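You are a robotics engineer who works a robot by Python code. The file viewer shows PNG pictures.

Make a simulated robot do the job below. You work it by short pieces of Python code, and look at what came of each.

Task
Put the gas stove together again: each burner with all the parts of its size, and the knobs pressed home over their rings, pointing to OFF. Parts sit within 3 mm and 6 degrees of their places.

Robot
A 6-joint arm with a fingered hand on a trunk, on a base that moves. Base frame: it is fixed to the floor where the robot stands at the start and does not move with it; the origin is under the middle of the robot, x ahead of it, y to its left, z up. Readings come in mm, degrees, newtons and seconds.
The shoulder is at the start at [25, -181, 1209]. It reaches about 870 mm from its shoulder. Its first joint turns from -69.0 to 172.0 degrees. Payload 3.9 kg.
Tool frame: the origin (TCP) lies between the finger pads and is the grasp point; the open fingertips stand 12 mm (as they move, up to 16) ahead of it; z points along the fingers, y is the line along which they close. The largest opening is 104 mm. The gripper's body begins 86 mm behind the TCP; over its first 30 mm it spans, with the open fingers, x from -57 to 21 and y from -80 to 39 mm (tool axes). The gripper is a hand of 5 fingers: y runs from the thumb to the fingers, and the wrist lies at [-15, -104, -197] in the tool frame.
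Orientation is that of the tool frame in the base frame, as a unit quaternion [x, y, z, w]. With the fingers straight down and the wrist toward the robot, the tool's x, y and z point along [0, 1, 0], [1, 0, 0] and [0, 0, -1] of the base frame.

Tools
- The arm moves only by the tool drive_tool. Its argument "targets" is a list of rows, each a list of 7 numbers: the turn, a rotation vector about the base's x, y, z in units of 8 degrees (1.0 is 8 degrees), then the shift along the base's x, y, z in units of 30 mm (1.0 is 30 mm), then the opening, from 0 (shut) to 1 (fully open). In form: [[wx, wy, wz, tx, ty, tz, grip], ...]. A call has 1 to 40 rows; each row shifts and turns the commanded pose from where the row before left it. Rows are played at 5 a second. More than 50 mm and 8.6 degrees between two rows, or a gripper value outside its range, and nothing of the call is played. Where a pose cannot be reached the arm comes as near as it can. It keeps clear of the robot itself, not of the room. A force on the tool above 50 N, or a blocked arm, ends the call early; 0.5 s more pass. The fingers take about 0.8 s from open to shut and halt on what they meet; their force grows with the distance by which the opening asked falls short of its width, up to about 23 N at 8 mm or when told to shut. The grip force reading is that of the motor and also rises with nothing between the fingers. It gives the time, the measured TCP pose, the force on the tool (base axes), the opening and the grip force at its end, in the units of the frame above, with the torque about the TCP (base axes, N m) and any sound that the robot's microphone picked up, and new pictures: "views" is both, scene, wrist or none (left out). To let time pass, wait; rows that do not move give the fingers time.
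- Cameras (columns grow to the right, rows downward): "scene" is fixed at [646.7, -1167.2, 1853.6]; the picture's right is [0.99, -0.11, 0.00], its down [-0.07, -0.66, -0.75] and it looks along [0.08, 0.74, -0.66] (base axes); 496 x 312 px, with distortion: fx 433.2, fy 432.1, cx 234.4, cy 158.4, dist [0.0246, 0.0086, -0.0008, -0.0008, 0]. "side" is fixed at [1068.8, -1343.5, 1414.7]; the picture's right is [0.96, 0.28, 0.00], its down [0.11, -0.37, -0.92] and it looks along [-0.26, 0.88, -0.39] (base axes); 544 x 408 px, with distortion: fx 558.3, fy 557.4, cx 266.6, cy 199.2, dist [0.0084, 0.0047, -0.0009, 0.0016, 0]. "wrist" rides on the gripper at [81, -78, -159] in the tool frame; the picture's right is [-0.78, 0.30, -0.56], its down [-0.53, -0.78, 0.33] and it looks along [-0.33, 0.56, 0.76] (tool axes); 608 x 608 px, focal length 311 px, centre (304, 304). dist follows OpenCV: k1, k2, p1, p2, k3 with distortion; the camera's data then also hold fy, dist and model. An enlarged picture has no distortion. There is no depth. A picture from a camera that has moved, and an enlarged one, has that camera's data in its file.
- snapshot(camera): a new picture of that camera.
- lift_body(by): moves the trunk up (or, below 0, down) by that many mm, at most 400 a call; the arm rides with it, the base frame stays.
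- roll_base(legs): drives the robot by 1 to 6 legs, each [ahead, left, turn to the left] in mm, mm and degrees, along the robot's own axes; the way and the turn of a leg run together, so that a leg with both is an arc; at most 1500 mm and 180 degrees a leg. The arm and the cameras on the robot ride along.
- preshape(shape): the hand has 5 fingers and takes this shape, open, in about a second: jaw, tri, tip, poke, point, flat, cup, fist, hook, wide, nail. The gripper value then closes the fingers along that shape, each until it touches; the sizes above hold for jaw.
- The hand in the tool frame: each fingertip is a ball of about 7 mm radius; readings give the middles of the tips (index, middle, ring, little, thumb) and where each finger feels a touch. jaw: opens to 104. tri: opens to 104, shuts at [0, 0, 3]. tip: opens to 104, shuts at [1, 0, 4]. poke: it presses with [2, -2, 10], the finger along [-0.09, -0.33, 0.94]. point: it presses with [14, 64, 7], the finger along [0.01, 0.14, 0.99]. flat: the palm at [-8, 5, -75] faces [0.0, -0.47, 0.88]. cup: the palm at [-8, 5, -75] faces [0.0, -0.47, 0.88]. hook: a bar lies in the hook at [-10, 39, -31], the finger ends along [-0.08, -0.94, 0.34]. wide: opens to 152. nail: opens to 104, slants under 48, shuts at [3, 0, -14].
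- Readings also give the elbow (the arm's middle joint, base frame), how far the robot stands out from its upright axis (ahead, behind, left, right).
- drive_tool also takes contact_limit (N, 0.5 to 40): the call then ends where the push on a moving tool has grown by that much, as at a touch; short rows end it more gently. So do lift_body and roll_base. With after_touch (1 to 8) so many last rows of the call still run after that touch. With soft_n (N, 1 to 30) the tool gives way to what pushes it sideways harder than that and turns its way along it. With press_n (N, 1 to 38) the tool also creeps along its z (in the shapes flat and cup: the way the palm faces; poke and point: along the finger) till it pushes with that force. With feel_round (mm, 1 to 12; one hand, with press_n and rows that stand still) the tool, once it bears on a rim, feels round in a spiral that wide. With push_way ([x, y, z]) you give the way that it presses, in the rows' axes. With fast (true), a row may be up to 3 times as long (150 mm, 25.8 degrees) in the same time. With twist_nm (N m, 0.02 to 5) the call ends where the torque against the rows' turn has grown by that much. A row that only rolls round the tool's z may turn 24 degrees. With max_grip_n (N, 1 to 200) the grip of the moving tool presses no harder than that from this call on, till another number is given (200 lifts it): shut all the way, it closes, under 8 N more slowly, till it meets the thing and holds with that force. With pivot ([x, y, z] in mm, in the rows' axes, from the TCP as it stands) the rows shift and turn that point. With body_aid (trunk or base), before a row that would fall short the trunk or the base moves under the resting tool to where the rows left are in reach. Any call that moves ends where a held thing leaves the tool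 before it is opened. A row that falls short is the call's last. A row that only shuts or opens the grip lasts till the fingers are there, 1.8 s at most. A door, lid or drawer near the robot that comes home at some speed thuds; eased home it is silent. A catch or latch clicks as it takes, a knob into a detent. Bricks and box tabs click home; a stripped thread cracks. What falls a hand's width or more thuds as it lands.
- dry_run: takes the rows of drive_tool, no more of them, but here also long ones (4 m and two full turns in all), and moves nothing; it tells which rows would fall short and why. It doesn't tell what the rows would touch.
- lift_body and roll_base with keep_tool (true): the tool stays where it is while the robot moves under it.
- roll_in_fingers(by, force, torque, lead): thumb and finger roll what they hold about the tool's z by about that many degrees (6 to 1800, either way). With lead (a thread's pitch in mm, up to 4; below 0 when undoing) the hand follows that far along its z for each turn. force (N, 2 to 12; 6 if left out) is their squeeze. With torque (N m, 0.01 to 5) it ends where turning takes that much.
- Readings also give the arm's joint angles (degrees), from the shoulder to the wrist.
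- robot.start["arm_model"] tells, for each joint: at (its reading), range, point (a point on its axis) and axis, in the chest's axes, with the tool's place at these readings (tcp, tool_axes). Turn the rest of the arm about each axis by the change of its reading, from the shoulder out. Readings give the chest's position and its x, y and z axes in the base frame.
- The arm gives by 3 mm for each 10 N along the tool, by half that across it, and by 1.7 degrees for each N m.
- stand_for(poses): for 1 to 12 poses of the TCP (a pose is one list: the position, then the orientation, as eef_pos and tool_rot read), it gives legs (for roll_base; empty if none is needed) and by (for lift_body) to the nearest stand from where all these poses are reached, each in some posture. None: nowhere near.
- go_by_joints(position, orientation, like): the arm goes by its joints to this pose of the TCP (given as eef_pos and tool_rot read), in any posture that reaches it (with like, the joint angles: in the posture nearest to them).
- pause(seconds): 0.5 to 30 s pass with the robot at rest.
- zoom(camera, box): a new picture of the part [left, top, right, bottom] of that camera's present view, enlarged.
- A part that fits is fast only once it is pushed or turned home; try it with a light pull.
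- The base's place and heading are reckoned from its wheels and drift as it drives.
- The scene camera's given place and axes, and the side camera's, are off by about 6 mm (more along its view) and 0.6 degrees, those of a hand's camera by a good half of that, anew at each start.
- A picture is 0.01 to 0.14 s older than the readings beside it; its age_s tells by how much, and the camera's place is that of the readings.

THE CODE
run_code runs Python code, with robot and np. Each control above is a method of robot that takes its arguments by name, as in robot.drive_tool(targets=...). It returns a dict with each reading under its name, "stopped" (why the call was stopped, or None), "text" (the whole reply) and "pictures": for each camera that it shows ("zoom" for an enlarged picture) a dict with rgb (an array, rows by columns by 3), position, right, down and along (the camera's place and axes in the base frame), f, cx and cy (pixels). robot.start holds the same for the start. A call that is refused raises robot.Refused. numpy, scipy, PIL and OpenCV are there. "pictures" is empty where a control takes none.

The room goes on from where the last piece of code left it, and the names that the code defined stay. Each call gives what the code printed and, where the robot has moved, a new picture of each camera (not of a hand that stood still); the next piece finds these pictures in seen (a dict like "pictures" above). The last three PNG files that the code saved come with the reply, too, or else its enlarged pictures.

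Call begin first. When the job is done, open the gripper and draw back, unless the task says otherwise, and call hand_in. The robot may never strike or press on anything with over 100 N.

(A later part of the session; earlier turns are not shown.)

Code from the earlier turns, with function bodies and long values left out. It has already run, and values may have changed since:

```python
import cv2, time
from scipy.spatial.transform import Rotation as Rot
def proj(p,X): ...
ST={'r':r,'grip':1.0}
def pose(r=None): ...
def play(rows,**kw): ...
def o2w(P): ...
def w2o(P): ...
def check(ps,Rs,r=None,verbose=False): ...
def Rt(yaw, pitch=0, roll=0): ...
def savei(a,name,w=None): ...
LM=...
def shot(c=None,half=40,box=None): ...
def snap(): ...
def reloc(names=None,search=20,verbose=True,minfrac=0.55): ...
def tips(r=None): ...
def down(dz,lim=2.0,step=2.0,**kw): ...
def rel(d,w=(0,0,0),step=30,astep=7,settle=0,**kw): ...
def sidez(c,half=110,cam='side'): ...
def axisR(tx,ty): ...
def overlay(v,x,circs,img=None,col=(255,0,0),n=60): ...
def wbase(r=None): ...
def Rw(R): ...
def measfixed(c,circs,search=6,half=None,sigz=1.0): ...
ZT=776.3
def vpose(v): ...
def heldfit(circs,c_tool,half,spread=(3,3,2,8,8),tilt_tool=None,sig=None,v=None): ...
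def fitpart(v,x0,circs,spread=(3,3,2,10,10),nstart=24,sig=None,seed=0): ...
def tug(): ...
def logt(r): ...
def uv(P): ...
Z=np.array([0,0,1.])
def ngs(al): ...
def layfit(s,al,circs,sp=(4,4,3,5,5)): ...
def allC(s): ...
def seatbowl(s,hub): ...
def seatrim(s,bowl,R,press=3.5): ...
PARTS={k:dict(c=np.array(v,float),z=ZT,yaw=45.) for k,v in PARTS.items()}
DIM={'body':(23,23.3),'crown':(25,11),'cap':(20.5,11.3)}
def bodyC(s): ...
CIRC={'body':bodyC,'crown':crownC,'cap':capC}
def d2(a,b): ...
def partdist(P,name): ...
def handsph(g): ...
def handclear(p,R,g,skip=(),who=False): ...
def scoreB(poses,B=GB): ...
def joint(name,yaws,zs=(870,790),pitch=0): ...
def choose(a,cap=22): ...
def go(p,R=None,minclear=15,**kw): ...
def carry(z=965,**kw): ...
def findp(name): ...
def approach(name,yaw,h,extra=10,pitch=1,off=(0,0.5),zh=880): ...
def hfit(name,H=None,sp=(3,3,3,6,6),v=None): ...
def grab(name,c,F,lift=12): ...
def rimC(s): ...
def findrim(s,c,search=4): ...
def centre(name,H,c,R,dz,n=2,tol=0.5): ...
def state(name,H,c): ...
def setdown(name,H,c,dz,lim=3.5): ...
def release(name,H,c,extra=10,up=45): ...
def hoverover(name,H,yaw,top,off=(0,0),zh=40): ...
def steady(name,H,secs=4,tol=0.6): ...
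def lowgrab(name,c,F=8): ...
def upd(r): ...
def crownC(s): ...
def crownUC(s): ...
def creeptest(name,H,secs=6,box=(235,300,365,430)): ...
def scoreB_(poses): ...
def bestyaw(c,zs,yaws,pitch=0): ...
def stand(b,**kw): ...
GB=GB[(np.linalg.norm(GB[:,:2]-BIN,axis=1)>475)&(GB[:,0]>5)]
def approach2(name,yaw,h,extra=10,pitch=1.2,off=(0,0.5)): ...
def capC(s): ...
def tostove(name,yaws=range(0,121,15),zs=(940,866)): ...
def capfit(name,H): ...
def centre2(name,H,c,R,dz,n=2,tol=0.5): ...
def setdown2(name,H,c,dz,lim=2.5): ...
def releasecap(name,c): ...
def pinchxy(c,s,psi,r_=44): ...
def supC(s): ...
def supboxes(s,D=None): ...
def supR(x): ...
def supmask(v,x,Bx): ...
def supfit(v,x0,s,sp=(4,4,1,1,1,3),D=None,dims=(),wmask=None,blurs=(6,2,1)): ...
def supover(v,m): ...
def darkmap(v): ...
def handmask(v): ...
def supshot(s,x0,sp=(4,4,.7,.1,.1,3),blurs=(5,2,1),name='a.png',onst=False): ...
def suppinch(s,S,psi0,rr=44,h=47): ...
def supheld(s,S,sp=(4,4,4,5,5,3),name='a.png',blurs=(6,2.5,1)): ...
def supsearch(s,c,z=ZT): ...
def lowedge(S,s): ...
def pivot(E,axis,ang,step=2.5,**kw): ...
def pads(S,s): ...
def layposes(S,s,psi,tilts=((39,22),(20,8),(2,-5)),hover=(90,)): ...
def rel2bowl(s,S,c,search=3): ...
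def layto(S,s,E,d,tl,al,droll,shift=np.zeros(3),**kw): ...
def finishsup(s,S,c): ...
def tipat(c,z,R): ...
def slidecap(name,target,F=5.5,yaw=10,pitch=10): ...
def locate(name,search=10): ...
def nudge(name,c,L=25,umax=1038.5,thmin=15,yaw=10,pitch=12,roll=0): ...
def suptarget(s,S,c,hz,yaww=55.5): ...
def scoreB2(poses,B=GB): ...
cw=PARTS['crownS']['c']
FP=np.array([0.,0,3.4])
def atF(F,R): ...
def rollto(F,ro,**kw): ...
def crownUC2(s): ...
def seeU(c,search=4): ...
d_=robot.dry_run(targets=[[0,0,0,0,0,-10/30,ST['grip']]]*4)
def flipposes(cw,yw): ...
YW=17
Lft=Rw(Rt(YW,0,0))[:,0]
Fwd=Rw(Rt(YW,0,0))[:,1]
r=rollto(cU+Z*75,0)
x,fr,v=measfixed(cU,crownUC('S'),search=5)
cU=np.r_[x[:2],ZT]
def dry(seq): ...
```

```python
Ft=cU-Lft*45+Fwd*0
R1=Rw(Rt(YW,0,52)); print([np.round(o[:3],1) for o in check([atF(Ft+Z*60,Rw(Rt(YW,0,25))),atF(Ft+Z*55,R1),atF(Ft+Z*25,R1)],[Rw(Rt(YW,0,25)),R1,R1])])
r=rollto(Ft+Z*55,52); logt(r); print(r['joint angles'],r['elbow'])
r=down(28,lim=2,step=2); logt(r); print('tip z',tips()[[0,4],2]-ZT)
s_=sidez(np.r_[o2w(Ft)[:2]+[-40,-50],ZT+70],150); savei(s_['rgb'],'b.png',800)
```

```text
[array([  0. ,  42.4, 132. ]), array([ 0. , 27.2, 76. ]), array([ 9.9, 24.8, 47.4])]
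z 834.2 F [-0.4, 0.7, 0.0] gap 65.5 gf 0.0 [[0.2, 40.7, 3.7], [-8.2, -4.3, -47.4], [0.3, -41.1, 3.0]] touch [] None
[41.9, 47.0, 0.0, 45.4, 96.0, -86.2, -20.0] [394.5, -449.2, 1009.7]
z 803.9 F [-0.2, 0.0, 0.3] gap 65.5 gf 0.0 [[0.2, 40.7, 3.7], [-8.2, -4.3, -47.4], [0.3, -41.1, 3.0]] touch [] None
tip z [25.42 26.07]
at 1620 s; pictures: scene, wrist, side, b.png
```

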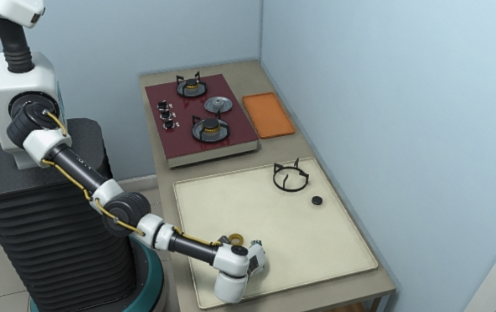

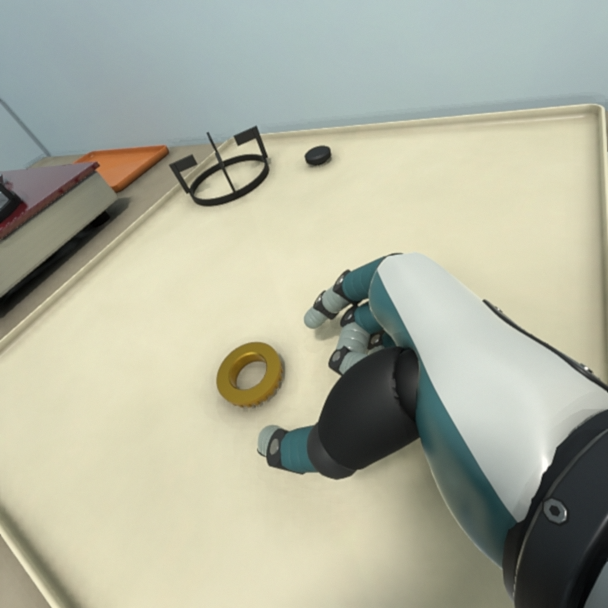

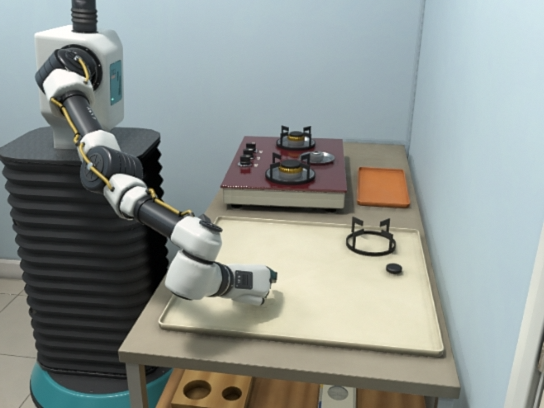

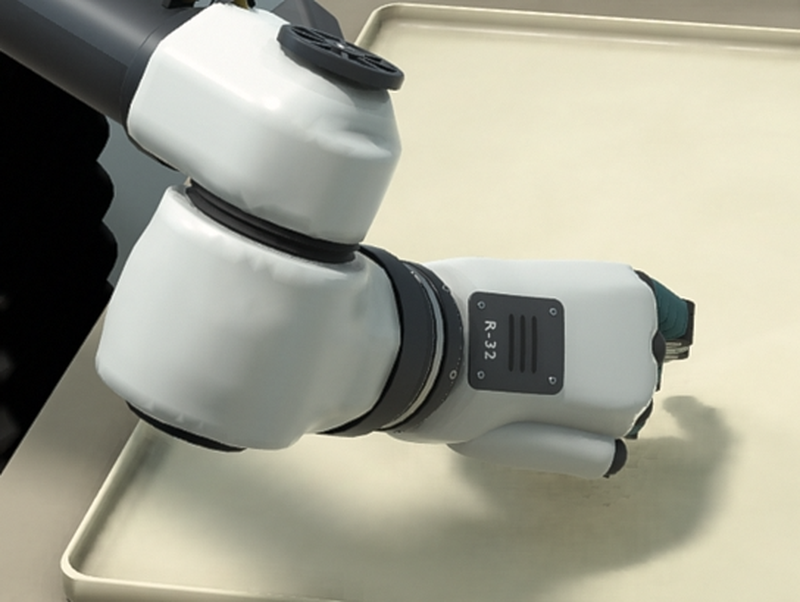

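```python
r=rel(Lft*8,step=4,contact_limit=2); r=down(12,lim=1.5,step=1.5); logt(r); print('tip z',tips()[[0,4],2]-ZT, r['joint angles'], [l for l in r['text'].split('\n') if 'reach' in l])
r=rel((0,0,28),step=10)
r=rollto(cU+Lft*4+Z*50,0); r=rollto(cU+Lft*4+Z*40,-53); logt(r); print(r['joint angles'],[l for l in r['text'].split('\n') if 'reach' in l])
c1,m=seeU(cU)
```

```text
z 793.9 F [-0.7, -0.4, 0.2] gap 65.5 gf 0.0 [[0.2, 40.7, 3.7], [-8.2, -4.3, -47.4], [0.3, -41.1, 3.0]] touch [] None
tip z [15.42 16.07] [47.0, 43.3, 0.0, 32.5, 91.5, -86.1, -29.2] []
z 817.6 F [0.0, 0.6, -0.4] gap 65.5 gf 0.0 [[0.2, 40.7, 3.7], [-8.2, -4.3, -47.4], [0.3, -41.1, 3.0]] touch [] None
[12.0, 6.1, 0.0, 100.2, -35.1, -60.5, -19.7] []
crown [ 712.67 -406.73  775.57] fr 0.97 pinch mid rel: left 1.2 fwd 0.5 up 38.4 tip z [37.6  37.78]
at 1632 s; pictures: scene, wrist, side, a.png
```

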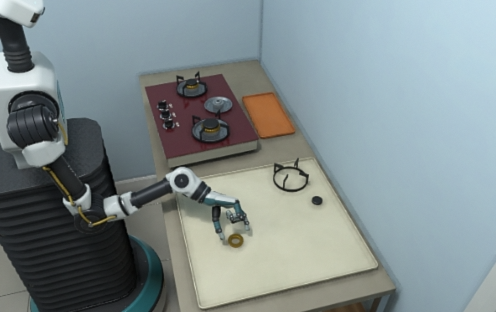

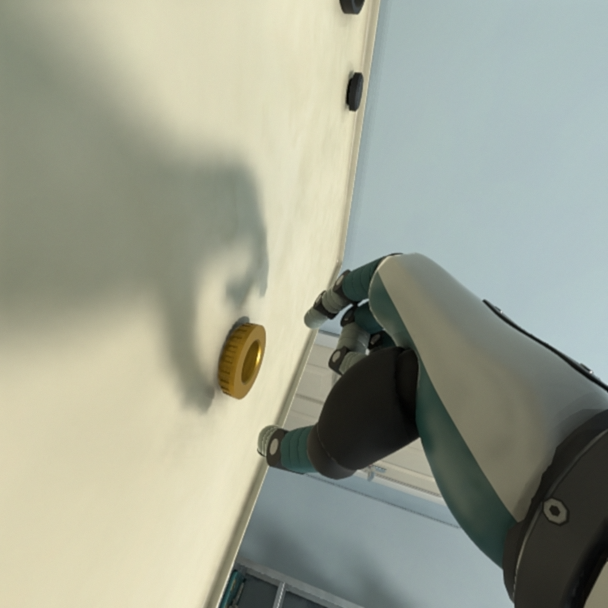

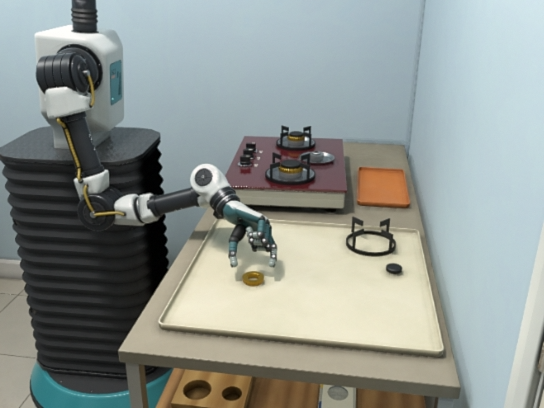

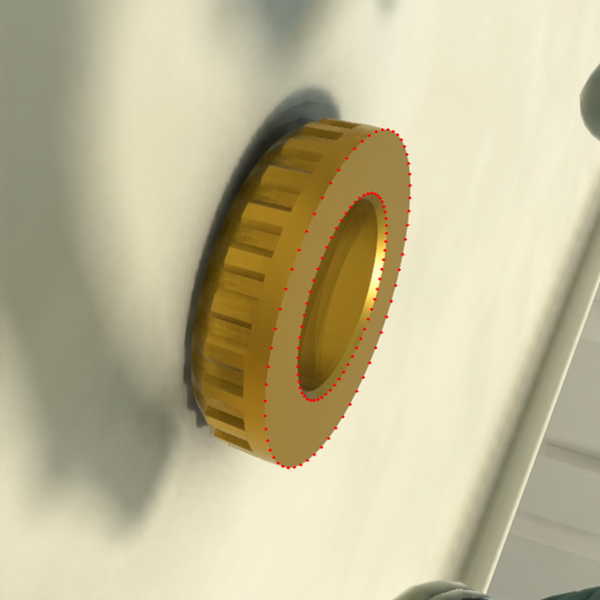

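```python
r=down(22,lim=2.5,step=4); logt(r); c1,m=seeU(c1)
r=rel(-Fwd*(m@Fwd)+Lft*(1.0-m@Lft)); r=down(12,lim=1.5,step=1.2); logt(r); print(r['joint angles'],[l for l in r['text'].split('\n') if 'reach' in l]); c1,m=seeU(c1)
s_=sidez(np.r_[PARTS['crownS']['c'],790],60); savei(s_['rgb'],'b.png',700)
```

```text
z 796.6 F [-0.2, 0.3, -0.8] gap 65.5 gf 0.0 [[0.2, 40.7, 3.7], [-8.2, -4.3, -47.4], [0.3, -41.1, 3.0]] touch [] None
crown [ 712.41 -405.09  774.79] fr 0.98 pinch mid rel: left 0.8 fwd 0.2 up 16.9 tip z [15.32 15.5 ]
z 784.7 F [-0.3, 0.0, -0.3] gap 65.5 gf 0.1 [[0.2, 40.7, 3.7], [-8.2, -4.3, -47.4], [0.3, -41.1, 3.0]] touch [] None
[10.4, 6.0, 0.0, 95.2, -37.7, -55.3, -15.0] []
crown [ 711.97 -405.33  776.43] fr 0.97 pinch mid rel: left 0.6 fwd 0.4 up 5.8 tip z [5.87 6.05]
at 1636 s; pictures: scene, wrist, side, a.png, b.png
```

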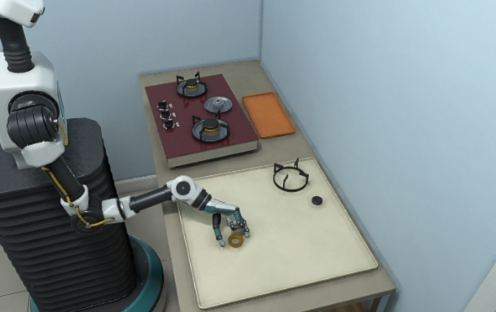

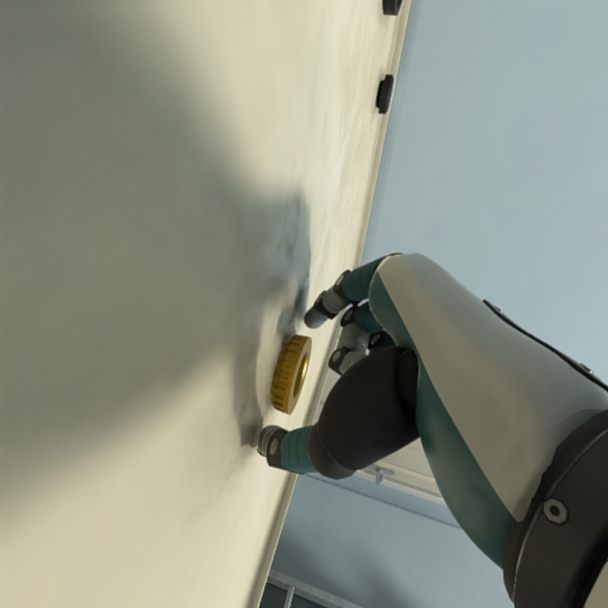

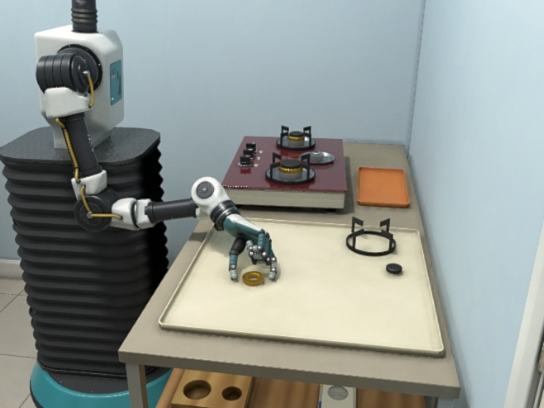

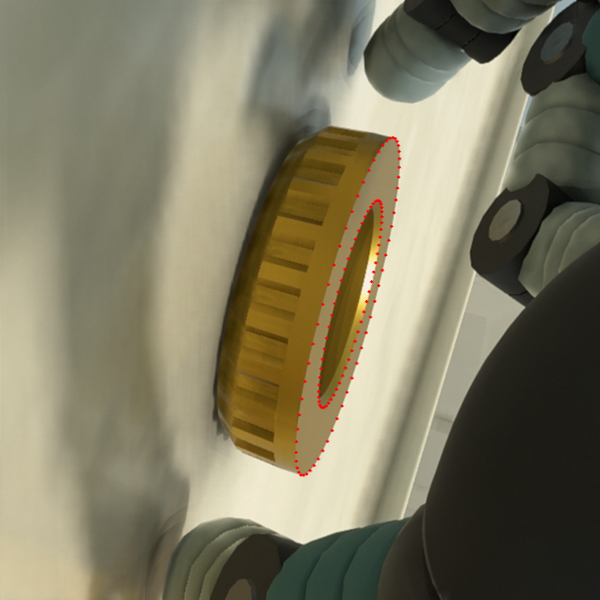

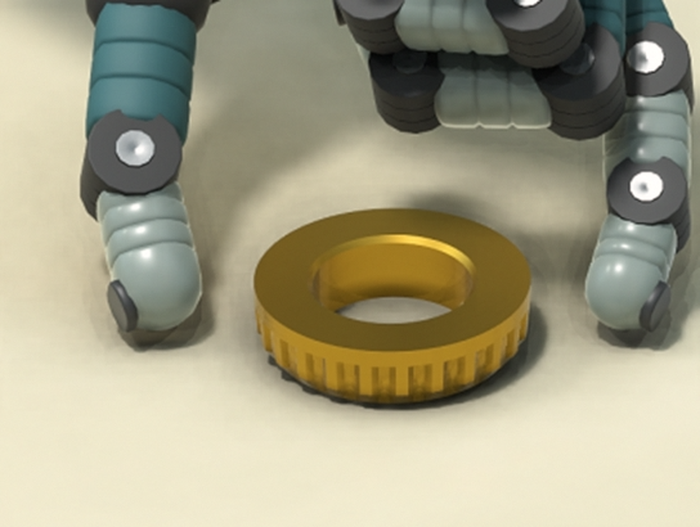

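```python
r=down(5,lim=1.5,step=0.8); logt(r); print(r['mean force'] if 'mean force' in r else ''); c1,m=seeU(c1)
v=shot(c1+Z*8,50); p,R=vpose(v); T=tips()[[0,4]]; img=v['rgb'].copy()
for t in T:
    u=proj(v,t[None])[0]; rad=np.linalg.norm(proj(v,(t+v['right']*7)[None])[0]-u); cv2.circle(img,(int(u[0]),int(u[1])),int(rad),(255,0,0),1)
savei(img,'a.png',700)
s_=sidez(np.r_[PARTS['crownS']['c'],790],60); savei(s_['rgb'],'b.png',700)
```

```text
z 783.6 F [0.8, 1.1, -0.1] gap 65.9 gf 0.0 [[0.2, 40.7, 3.7], [-8.2, -4.3, -47.4], [0.9, -42.0, 2.5]] touch [] stopped in row 5: the force on the tool changed by as much as was asked; the commanded pose now lies on the row's line, as far along as the tool got

crown [ 711.81 -403.65  775.24] fr 0.98 pinch mid rel: left 1.6 fwd -0.9 up 4.4 tip z [3.29 3.29]
at 1637 s; pictures: scene, wrist, side, a.png, b.png
```

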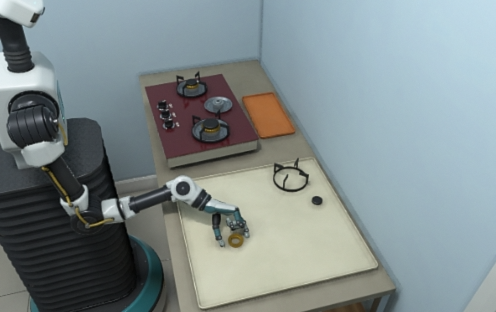

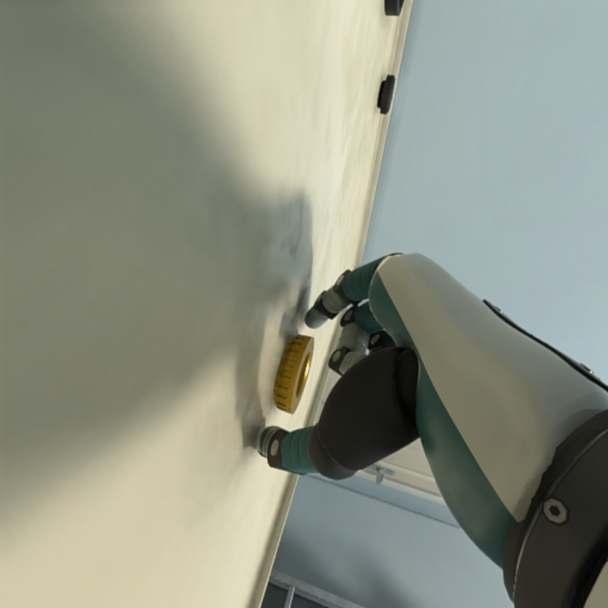

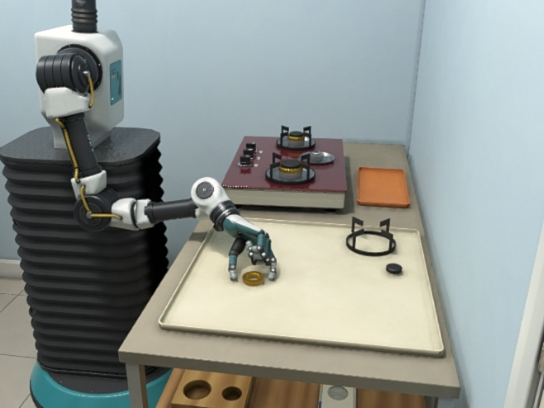

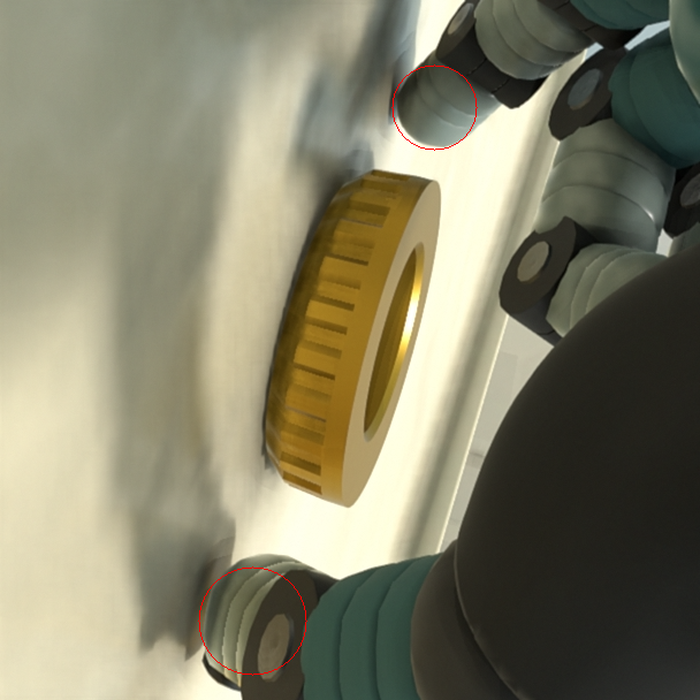

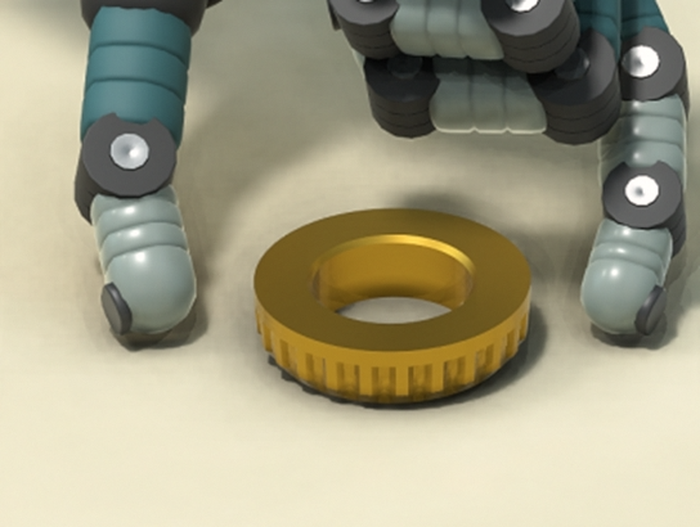

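```python
r=rel(Z*1.3+Fwd*0.6-Lft*0.5); logt(r)
r=play([[0]*6+[0.0]]*5,max_grip_n=8); logt(r)
p,R=pose(); HU=dict(ct=(c1-p)@R,nt=R.T@Z)
r=rel(Z*9,step=3); logt(r)
def holdU(H,sp=(3,3,3,6,6)):
    H=heldfit(crownUC('S'),H['ct'],44,spread=sp,tilt_tool=H['nt'],sig=(8,8,8,15,15)); savei(overlay(H['v'],H['x'],H['circs']),'a.png',600)
    n=H['nt']; print('  angle in hand %.1f'%np.degrees(np.arctan2(-n[0],-n[2])),'pinch rel part: height %.1f'%((FP-H['ct'])@n),'radial',np.round((FP-H['ct'])-n*((FP-H['ct'])@n),1)); return H
HU=holdU(HU)
r=upd(robot.pause(seconds=3)); logt(r); HU=holdU(HU)
s_=sidez(np.r_[PARTS['crownS']['c'],795],60); savei(s_['rgb'],'b.png',700)
```

```text
z 783.5 F [0.0, 0.8, -0.1] gap 65.9 gf 0.1 [[0.2, 40.7, 3.7], [-8.2, -4.3, -47.4], [0.9, -42.0, 2.5]] touch [] None
z 783.5 F [0.4, 0.1, 0.3] gap 42.1 gf 8.3 [[0.5, 27.2, 4.8], [-9.4, -2.4, -58.5], [-0.6, -30.1, 2.9]] touch [[-1.1, 23.0, 4.5], [-1.6, -25.5, 4.0]] None
z 794.2 F [-0.8, 1.6, -0.7] gap 41.9 gf 8.7 [[0.5, 27.2, 4.8], [-8.7, -2.7, -58.5], [-0.6, -30.1, 2.9]] touch [[-0.5, 22.4, 4.2], [-0.5, -25.3, 4.3]] None
held [3.63 0.96 3.19] tilt(world) 7.0 3.0 n_tool [-0.869, 0.028, -0.495] fr 0.33
  angle in hand 60.3 pinch rel part: height 3.0 radial [-1.  -1.   1.7]
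z 794.2 F [0.2, 0.9, -1.0] gap 41.6 gf 8.4 [[0.5, 27.2, 4.8], [-8.7, -2.7, -58.5], [-1.1, -29.8, 3.2]] touch [[-0.3, 23.4, 4.5], [-2.0, -24.8, 3.9]] None
held [0.54 0.93 1.4 ] tilt(world) 7.5 0.3 n_tool [-0.869, -0.02, -0.494] fr 0.66
  angle in hand 60.4 pinch rel part: height -0.5 radial [-1.  -0.9  1.8]
at 1644 s; pictures: scene, wrist, side, a.png, b.png
```

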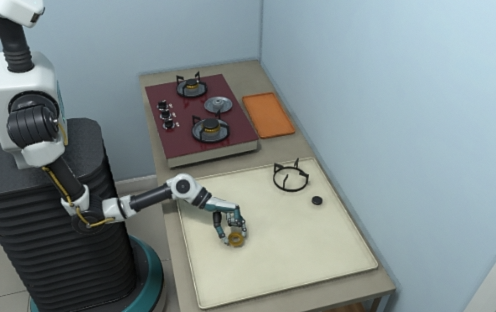

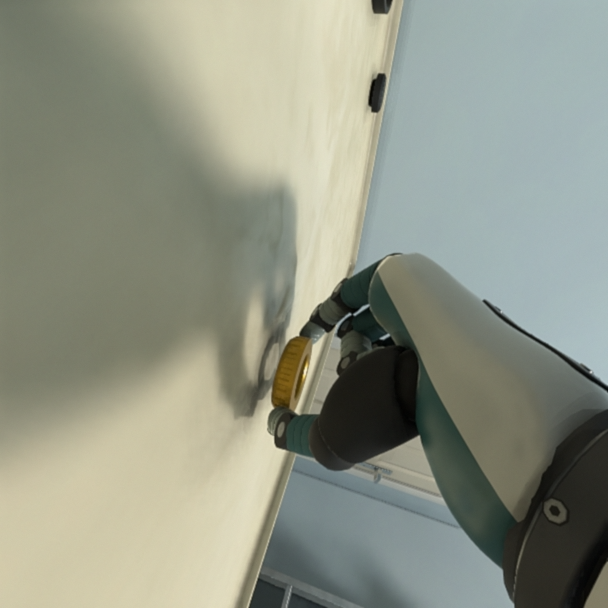

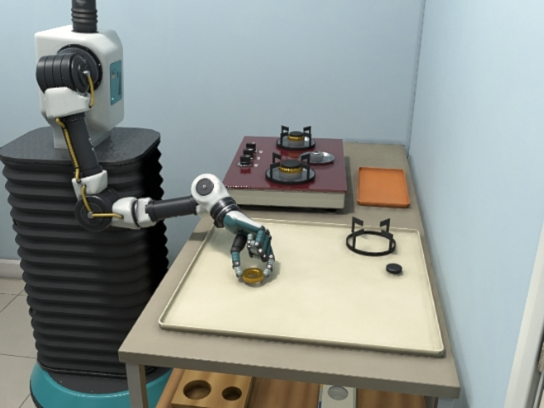

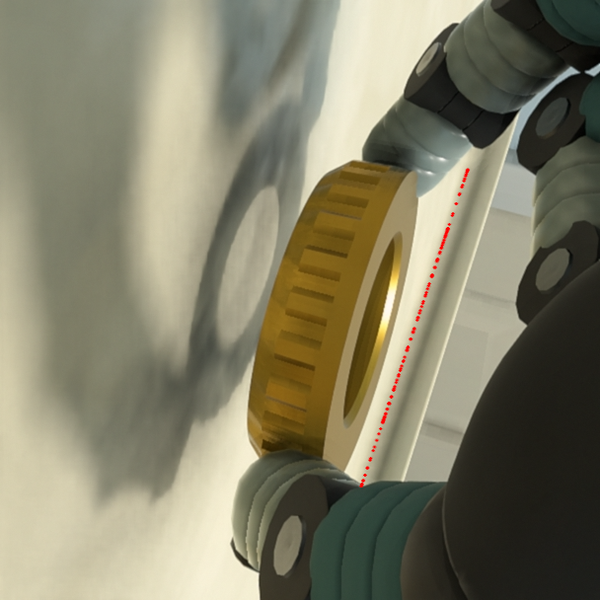

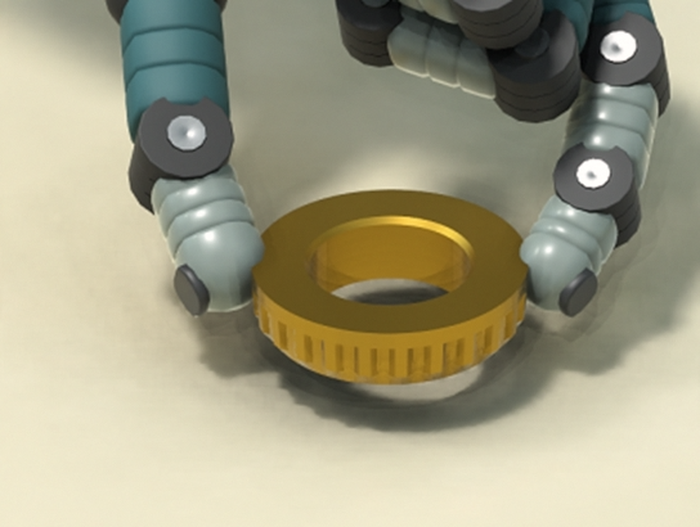

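```python
ST['hold']=ST['r']['finger_gap']
F0=np.r_[(pose()[0]+pose()[1]@FP)[:2],ZT]
r=rollto(F0+Z*28,-25,astep=3); logt(r)
r=rollto(F0+Z*33,10,astep=3); logt(r)
snap(); v=shot(pose()[0],50); savei(v['rgb'],'a.png',500)
s_=sidez(np.r_[PARTS['crownS']['c'],805],60); savei(s_['rgb'],'b.png',700)
```

```text
z 805.2 F [0.8, -0.1, 0.1] gap 42.5 gf 8.2 [[1.4, 27.6, 4.0], [-8.7, -2.7, -58.5], [-0.2, -30.7, 3.0]] touch [[0.4, 23.2, 3.6], [0.1, -24.1, 4.2]] None
z 813.1 F [0.0, 0.9, -1.1] gap 41.8 gf 7.7 [[0.5, 25.5, 3.7], [-8.7, -2.7, -58.5], [-0.4, -29.6, 2.7]] touch [[-0.3, 22.4, 4.1], [-0.7, -23.0, 4.1]] None
at 1649 s; pictures: scene, wrist, side, a.png, b.png
```

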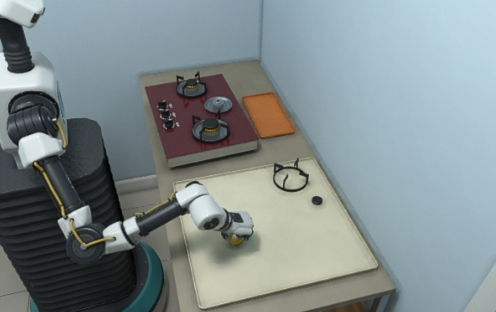

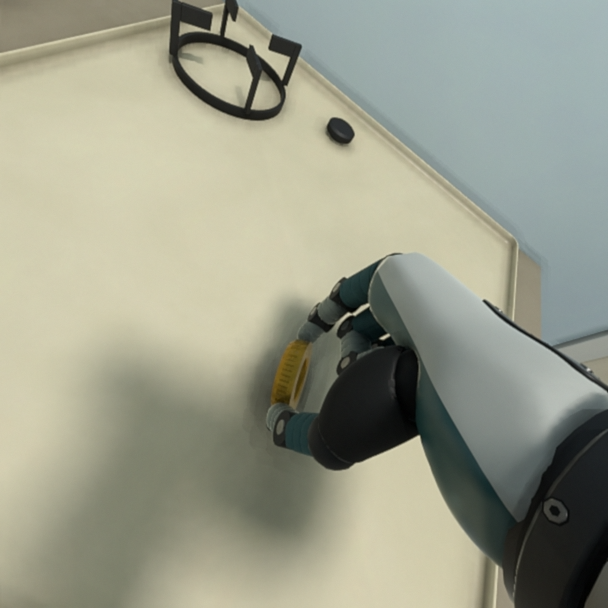

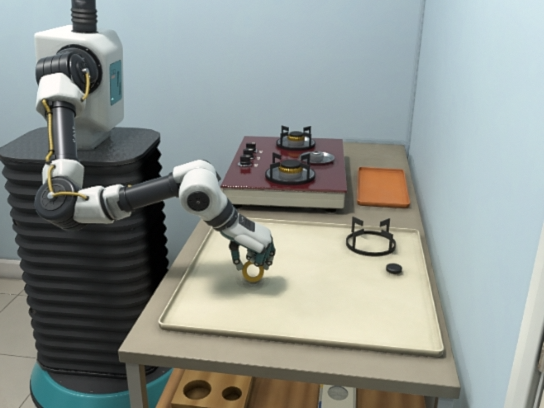

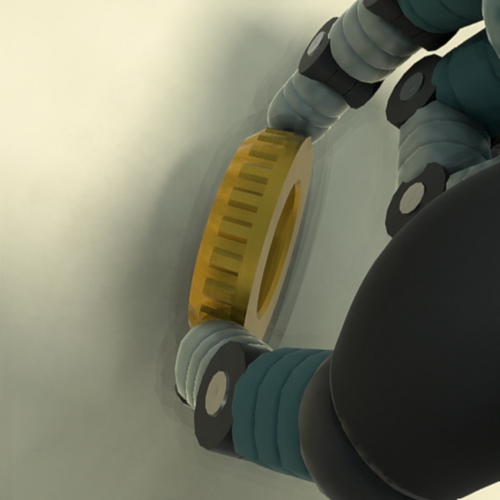

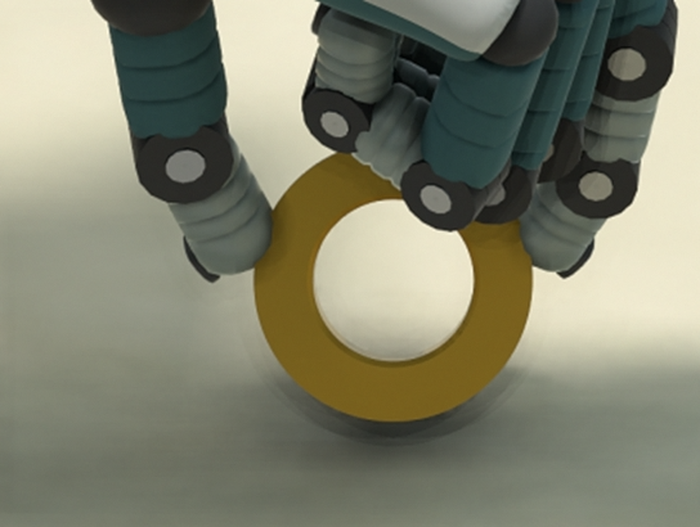

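```python
r=rollto(F0+Z*39+Lft*2,25,astep=4); logt(r)
r=rollto(F0+Z*37+Lft*12,63,astep=4); logt(r); print(r['joint angles'],[l for l in r['text'].split('\n') if 'reach' in l],tips()[[0,4],2]-ZT)
snap(); v=shot(pose()[0],60); savei(v['rgb'],'a.png',600)
z_=robot.zoom(camera='scene',box=[195,205,285,295]); savei(z_['pictures']['zoom']['rgb'],'c.png',600)
```

```text
z 817.9 F [-0.5, 0.3, -1.1] gap 41.8 gf 7.8 [[0.5, 25.5, 3.7], [-8.7, -2.7, -58.5], [-0.4, -29.6, 2.7]] touch [[1.0, 22.3, 4.2], [-1.6, -22.9, 2.7]] None
z 814.3 F [0.4, -0.4, -2.5] gap 38.1 gf 7.8 [[0.0, 26.0, 3.6], [-8.7, -2.7, -58.5], [0.1, -27.7, 3.3]] touch [[-0.7, 22.3, 4.8], [-1.6, -23.2, 2.8]] None
[35.0, 44.1, 0.0, 49.9, 105.5, -83.0, -15.7] [] [36.43 36.5 ]
at 1653 s; pictures: scene, wrist, side, a.png, c.png
```

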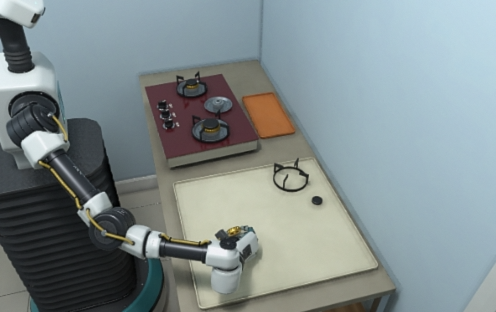

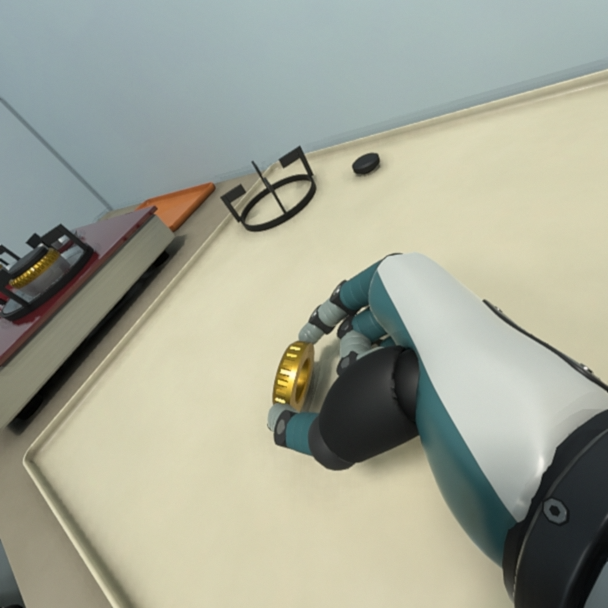

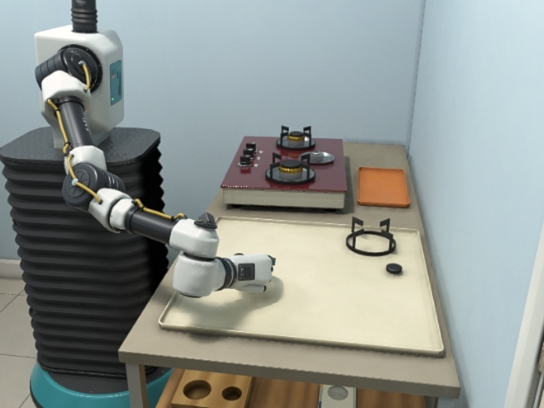

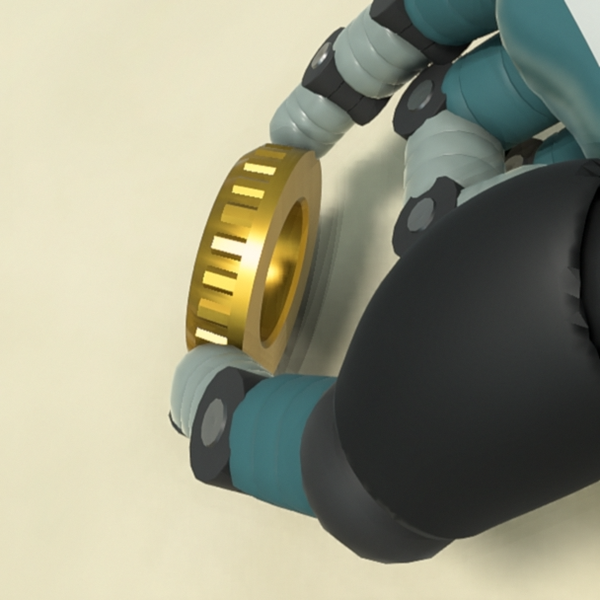

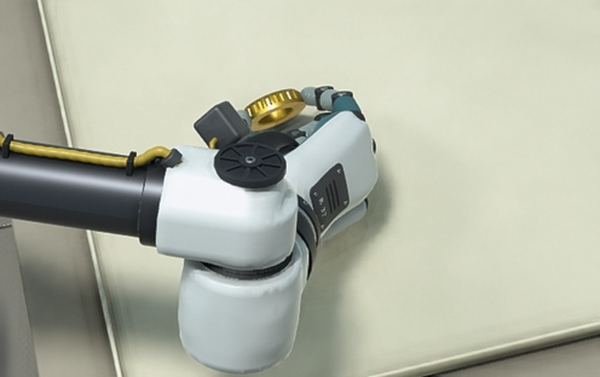

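```python
print([k for k in v.keys()])
def fitrot(v,c0,n0,circs,spread=(4,4,4,8,8)):
    n0=n0/np.linalg.norm(n0); a=np.cross(Fwd,n0); a/=np.linalg.norm(a); Q=np.stack([a,np.cross(n0,a),n0],1)  # local->odom
    v2={k:v[k] for k in ('rgb','f','cx','cy') if k in v}
    for k in ('fy','dist','model'):
        if k in v: v2[k]=v[k]
    v2['position']=(np.array(v['position'])-c0)@Q
    for k in ('right','down','along'): v2[k]=np.array(v[k])@Q
    x,fr=fitpart(v2,np.zeros(5),circs,spread=spread,sig=(10,10,10,20,20),nstart=40)
    return c0+Q@x[:3],Q@axisR(*x[3:])[:,2],fr,overlay(v2,x,circs)
p,R=vpose(v); a0=np.radians(48); n0=R@np.array([-np.sin(a0),0,-np.cos(a0)]); dn=R@np.array([-np.cos(a0),0,np.sin(a0)])
cc,nn,fr,img=fitrot(v,p+R@FP+dn*8+n0*3.5,n0,[(14.7,0),(23.85,0)]); savei(img,'a.png',600)
print(cc-[0,0,ZT],nn,fr,'past vertical %.1f'%np.degrees(np.arcsin(-nn[2])),'low edge %.1f'%(cc[2]-ZT-23.85*np.sqrt(1-nn[2]**2)),'pinch rel',(p+R@FP-cc)@nn,np.linalg.norm(np.cross(p+R@FP-cc,nn)))
```

```text
['position', 'right', 'down', 'along', 'f', 'cx', 'cy', 'age_s', 'rgb']
[ 712.52 -395.7    28.1 ] [ 0.17 -0.91 -0.37] 0.8916666666666667 past vertical 21.5 low edge 5.9 pinch rel -6.858088654355943 7.720533048357143
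at 1653 s; pictures: a.png
```

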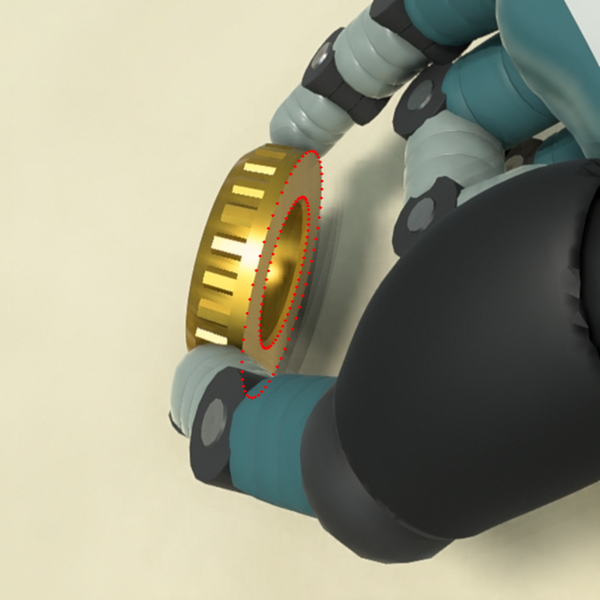

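```python
ST['hold']=None
r=down(7,lim=1.5,step=1.2); logt(r)
def crownpose(cc,nn):
    snap(); v=shot(pose()[0],60); cc,nn,fr,img=fitrot(v,cc,nn,[(14.7,0),(23.85,0)]); savei(img,'a.png',600)
    print(cc-[0,0,ZT],nn,'fr %.2f'%fr,'past vertical %.1f'%np.degrees(np.arcsin(-nn[2])),'low edge %.1f'%(cc[2]-ZT-23.85*np.sqrt(1-nn[2]**2))); return cc,nn
cc,nn=crownpose(cc-Z*6,nn)
r=rel(-Lft*5-Z*2.5,step=1.2,contact_limit=2); logt(r); cc,nn=crownpose(cc-Lft*4-Z*2,nn); print(tips()[[0,4],2]-ZT)
```

```text
z 808.3 F [-0.5, 0.5, -0.8] gap 38.2 gf 8.0 [[0.0, 26.0, 3.6], [-8.7, -2.7, -58.5], [-1.1, -28.0, 1.8]] touch [[-1.2, 21.8, 4.7], [-2.4, -22.9, 3.1]] None
[ 718.31 -399.42   22.36] [ 0.19 -0.82 -0.54] fr 0.26 past vertical 32.5 low edge 2.2
z 805.2 F [-1.5, 0.8, -0.7] gap 37.8 gf 8.0 [[0.0, 26.0, 3.6], [-8.7, -2.7, -58.5], [-1.3, -28.0, 2.4]] touch [[-1.2, 22.4, 4.9], [-1.6, -23.8, 3.5]] None
[ 717.75 -402.19   21.18] [ 0.14 -0.81 -0.56] fr 0.44 past vertical 34.3 low edge 1.5
[27.3  26.61]
at 1657 s; pictures: scene, wrist, side, a.png
```

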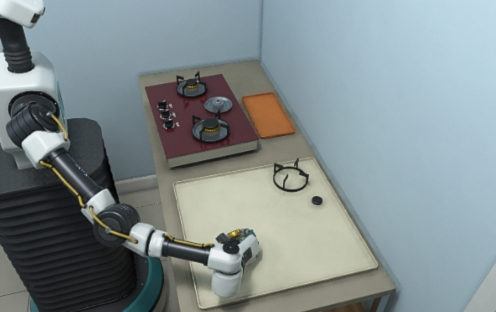

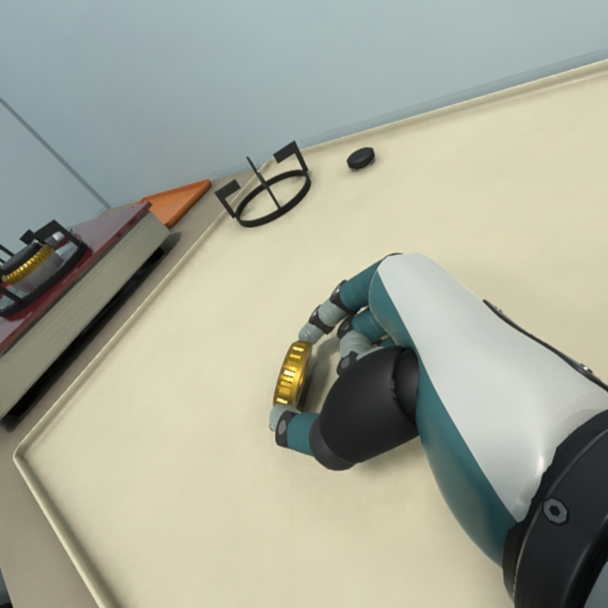

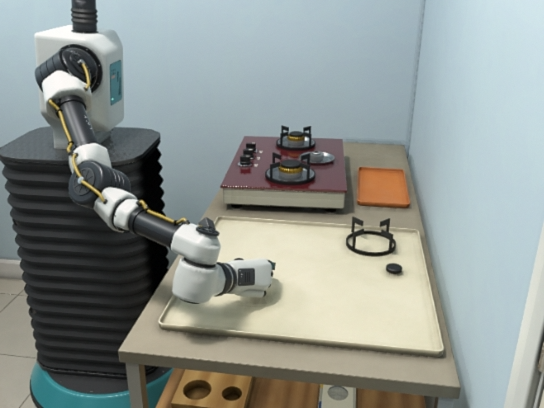

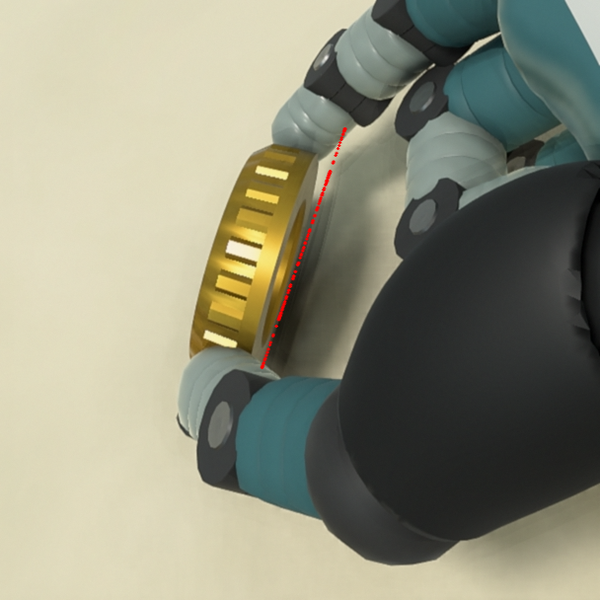

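```python
p,R=pose(); F=p+R@FP
r=rollto(F-Lft*7-Z*3.5,60,step=1.5,contact_limit=2.5); logt(r)
p,R=pose(); F=p+R@FP
r=rollto(F-Lft*5-Z*4,56,step=1.5,contact_limit=2.5); logt(r); print(tips()[[0,4],2]-ZT)
snap(); v=shot(pose()[0],60); savei(v['rgb'],'a.png',500)
r=play([[0]*6+[0.62]]*5); logt(r); print([l for l in r['text'].split('\n') if 'sound' in l or 'heard' in l])
snap(); v=shot(pose()[0],60); savei(v['rgb'],'b.png',500)
```

```text
z 802.4 F [0.6, -0.2, 1.1] gap 37.0 gf 8.1 [[1.2, 26.7, 4.2], [-8.7, -2.7, -58.5], [1.0, -29.6, 2.6]] touch [[0.1, 21.7, 5.2], [0.3, -23.0, 4.2]] None
z 798.5 F [0.0, -0.7, 1.5] gap 37.0 gf 8.0 [[1.2, 26.7, 4.2], [-8.7, -2.7, -58.5], [-0.1, -27.8, 2.7]] touch [[0.3, 20.5, 5.0], [-0.2, -22.6, 4.1]] None
[20.78 20.68]
z 798.2 F [-1.0, 0.5, 0.1] gap 66.9 gf 0.0 [[0.0, 38.8, 3.9], [-9.5, -2.9, -46.5], [0.2, -39.5, 3.1]] touch [] None
[]
at 1662 s; pictures: scene, wrist, side, a.png, b.png
```

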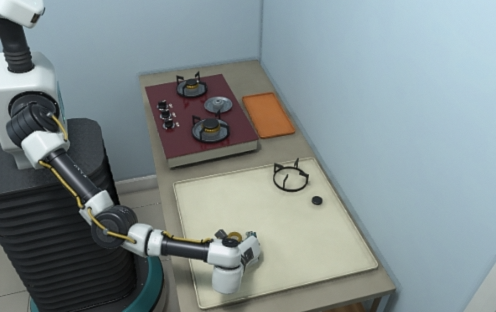

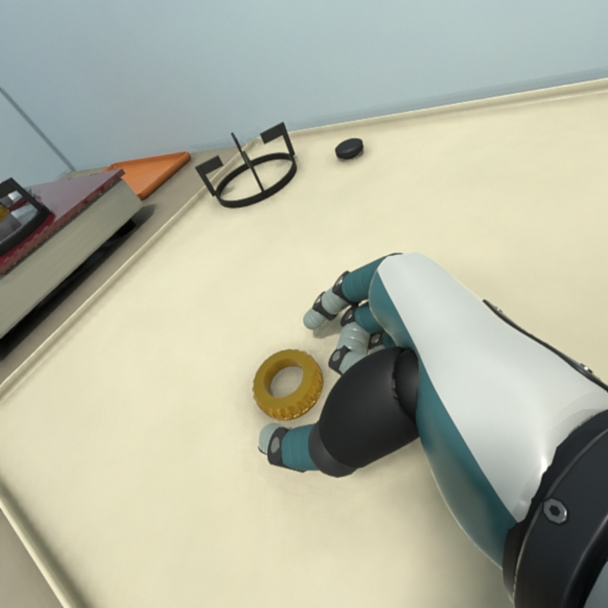

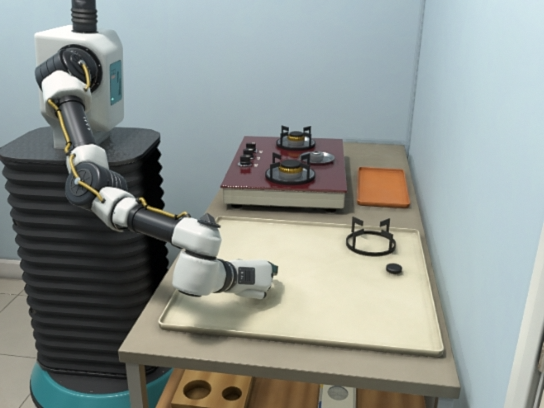

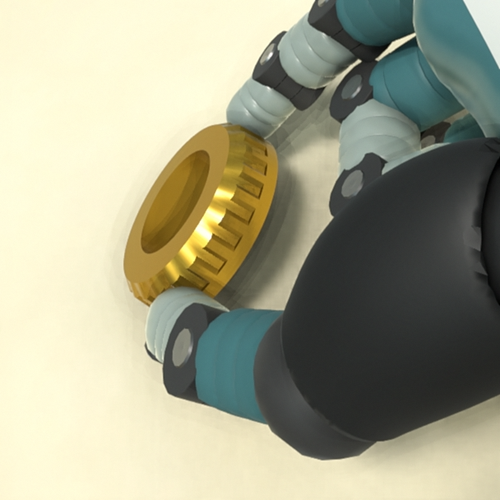

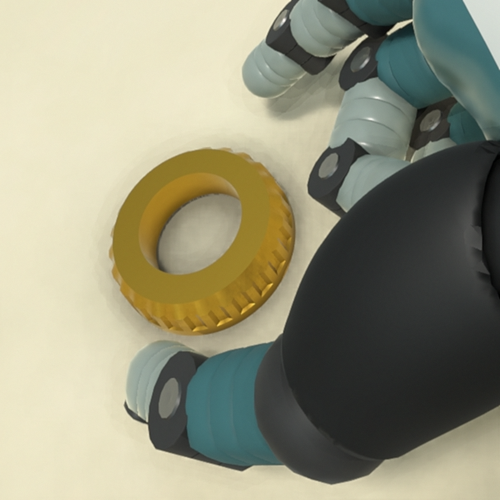

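```python
p,R=pose(); F=p+R@FP
r=rollto(F+Z*45-Lft*5,50,step=8); r=rollto(np.r_[F[:2],ZT+80],0); logt(r)
snap(); x,fr,v=measfixed(np.r_[F[:2]+Lft[:2]*3,ZT],crownC('S'),search=14); x,fr,v=measfixed(np.r_[x[:2],ZT],crownC('S'),search=2); print(x,fr,uv(x[:3]))
savei(overlay(v,x,crownC('S')),'a.png',400)
PARTS['crownS']['c']=o2w(x[:3])[:2]; LM.pop('crownSU'); LM['crownS']=(*PARTS['crownS']['c'],788.3,13.8)
print(DIM,CIRC)
```

```text
z 857.5 F [-0.5, -0.5, -0.2] gap 66.9 gf 0.0 [[0.0, 38.8, 3.9], [-9.5, -2.9, -46.5], [0.2, -39.5, 3.1]] touch [] None
[ 712.58 -395.77  775.31    0.      0.  ] 0.95 [[ 678.99 -433.4   775.31]]
{'body': (23, 23.3), 'crown': (24, 12), 'cap': (18, 14.3)} {'body': <function bodyC at 0x7fe1e8c51580>, 'crown': <function crownC at 0x7fe1f38d6ac0>, 'cap': <function capC at 0x7fe1e8b91e40>}
at 1668 s; pictures: scene, wrist, side, a.png
```

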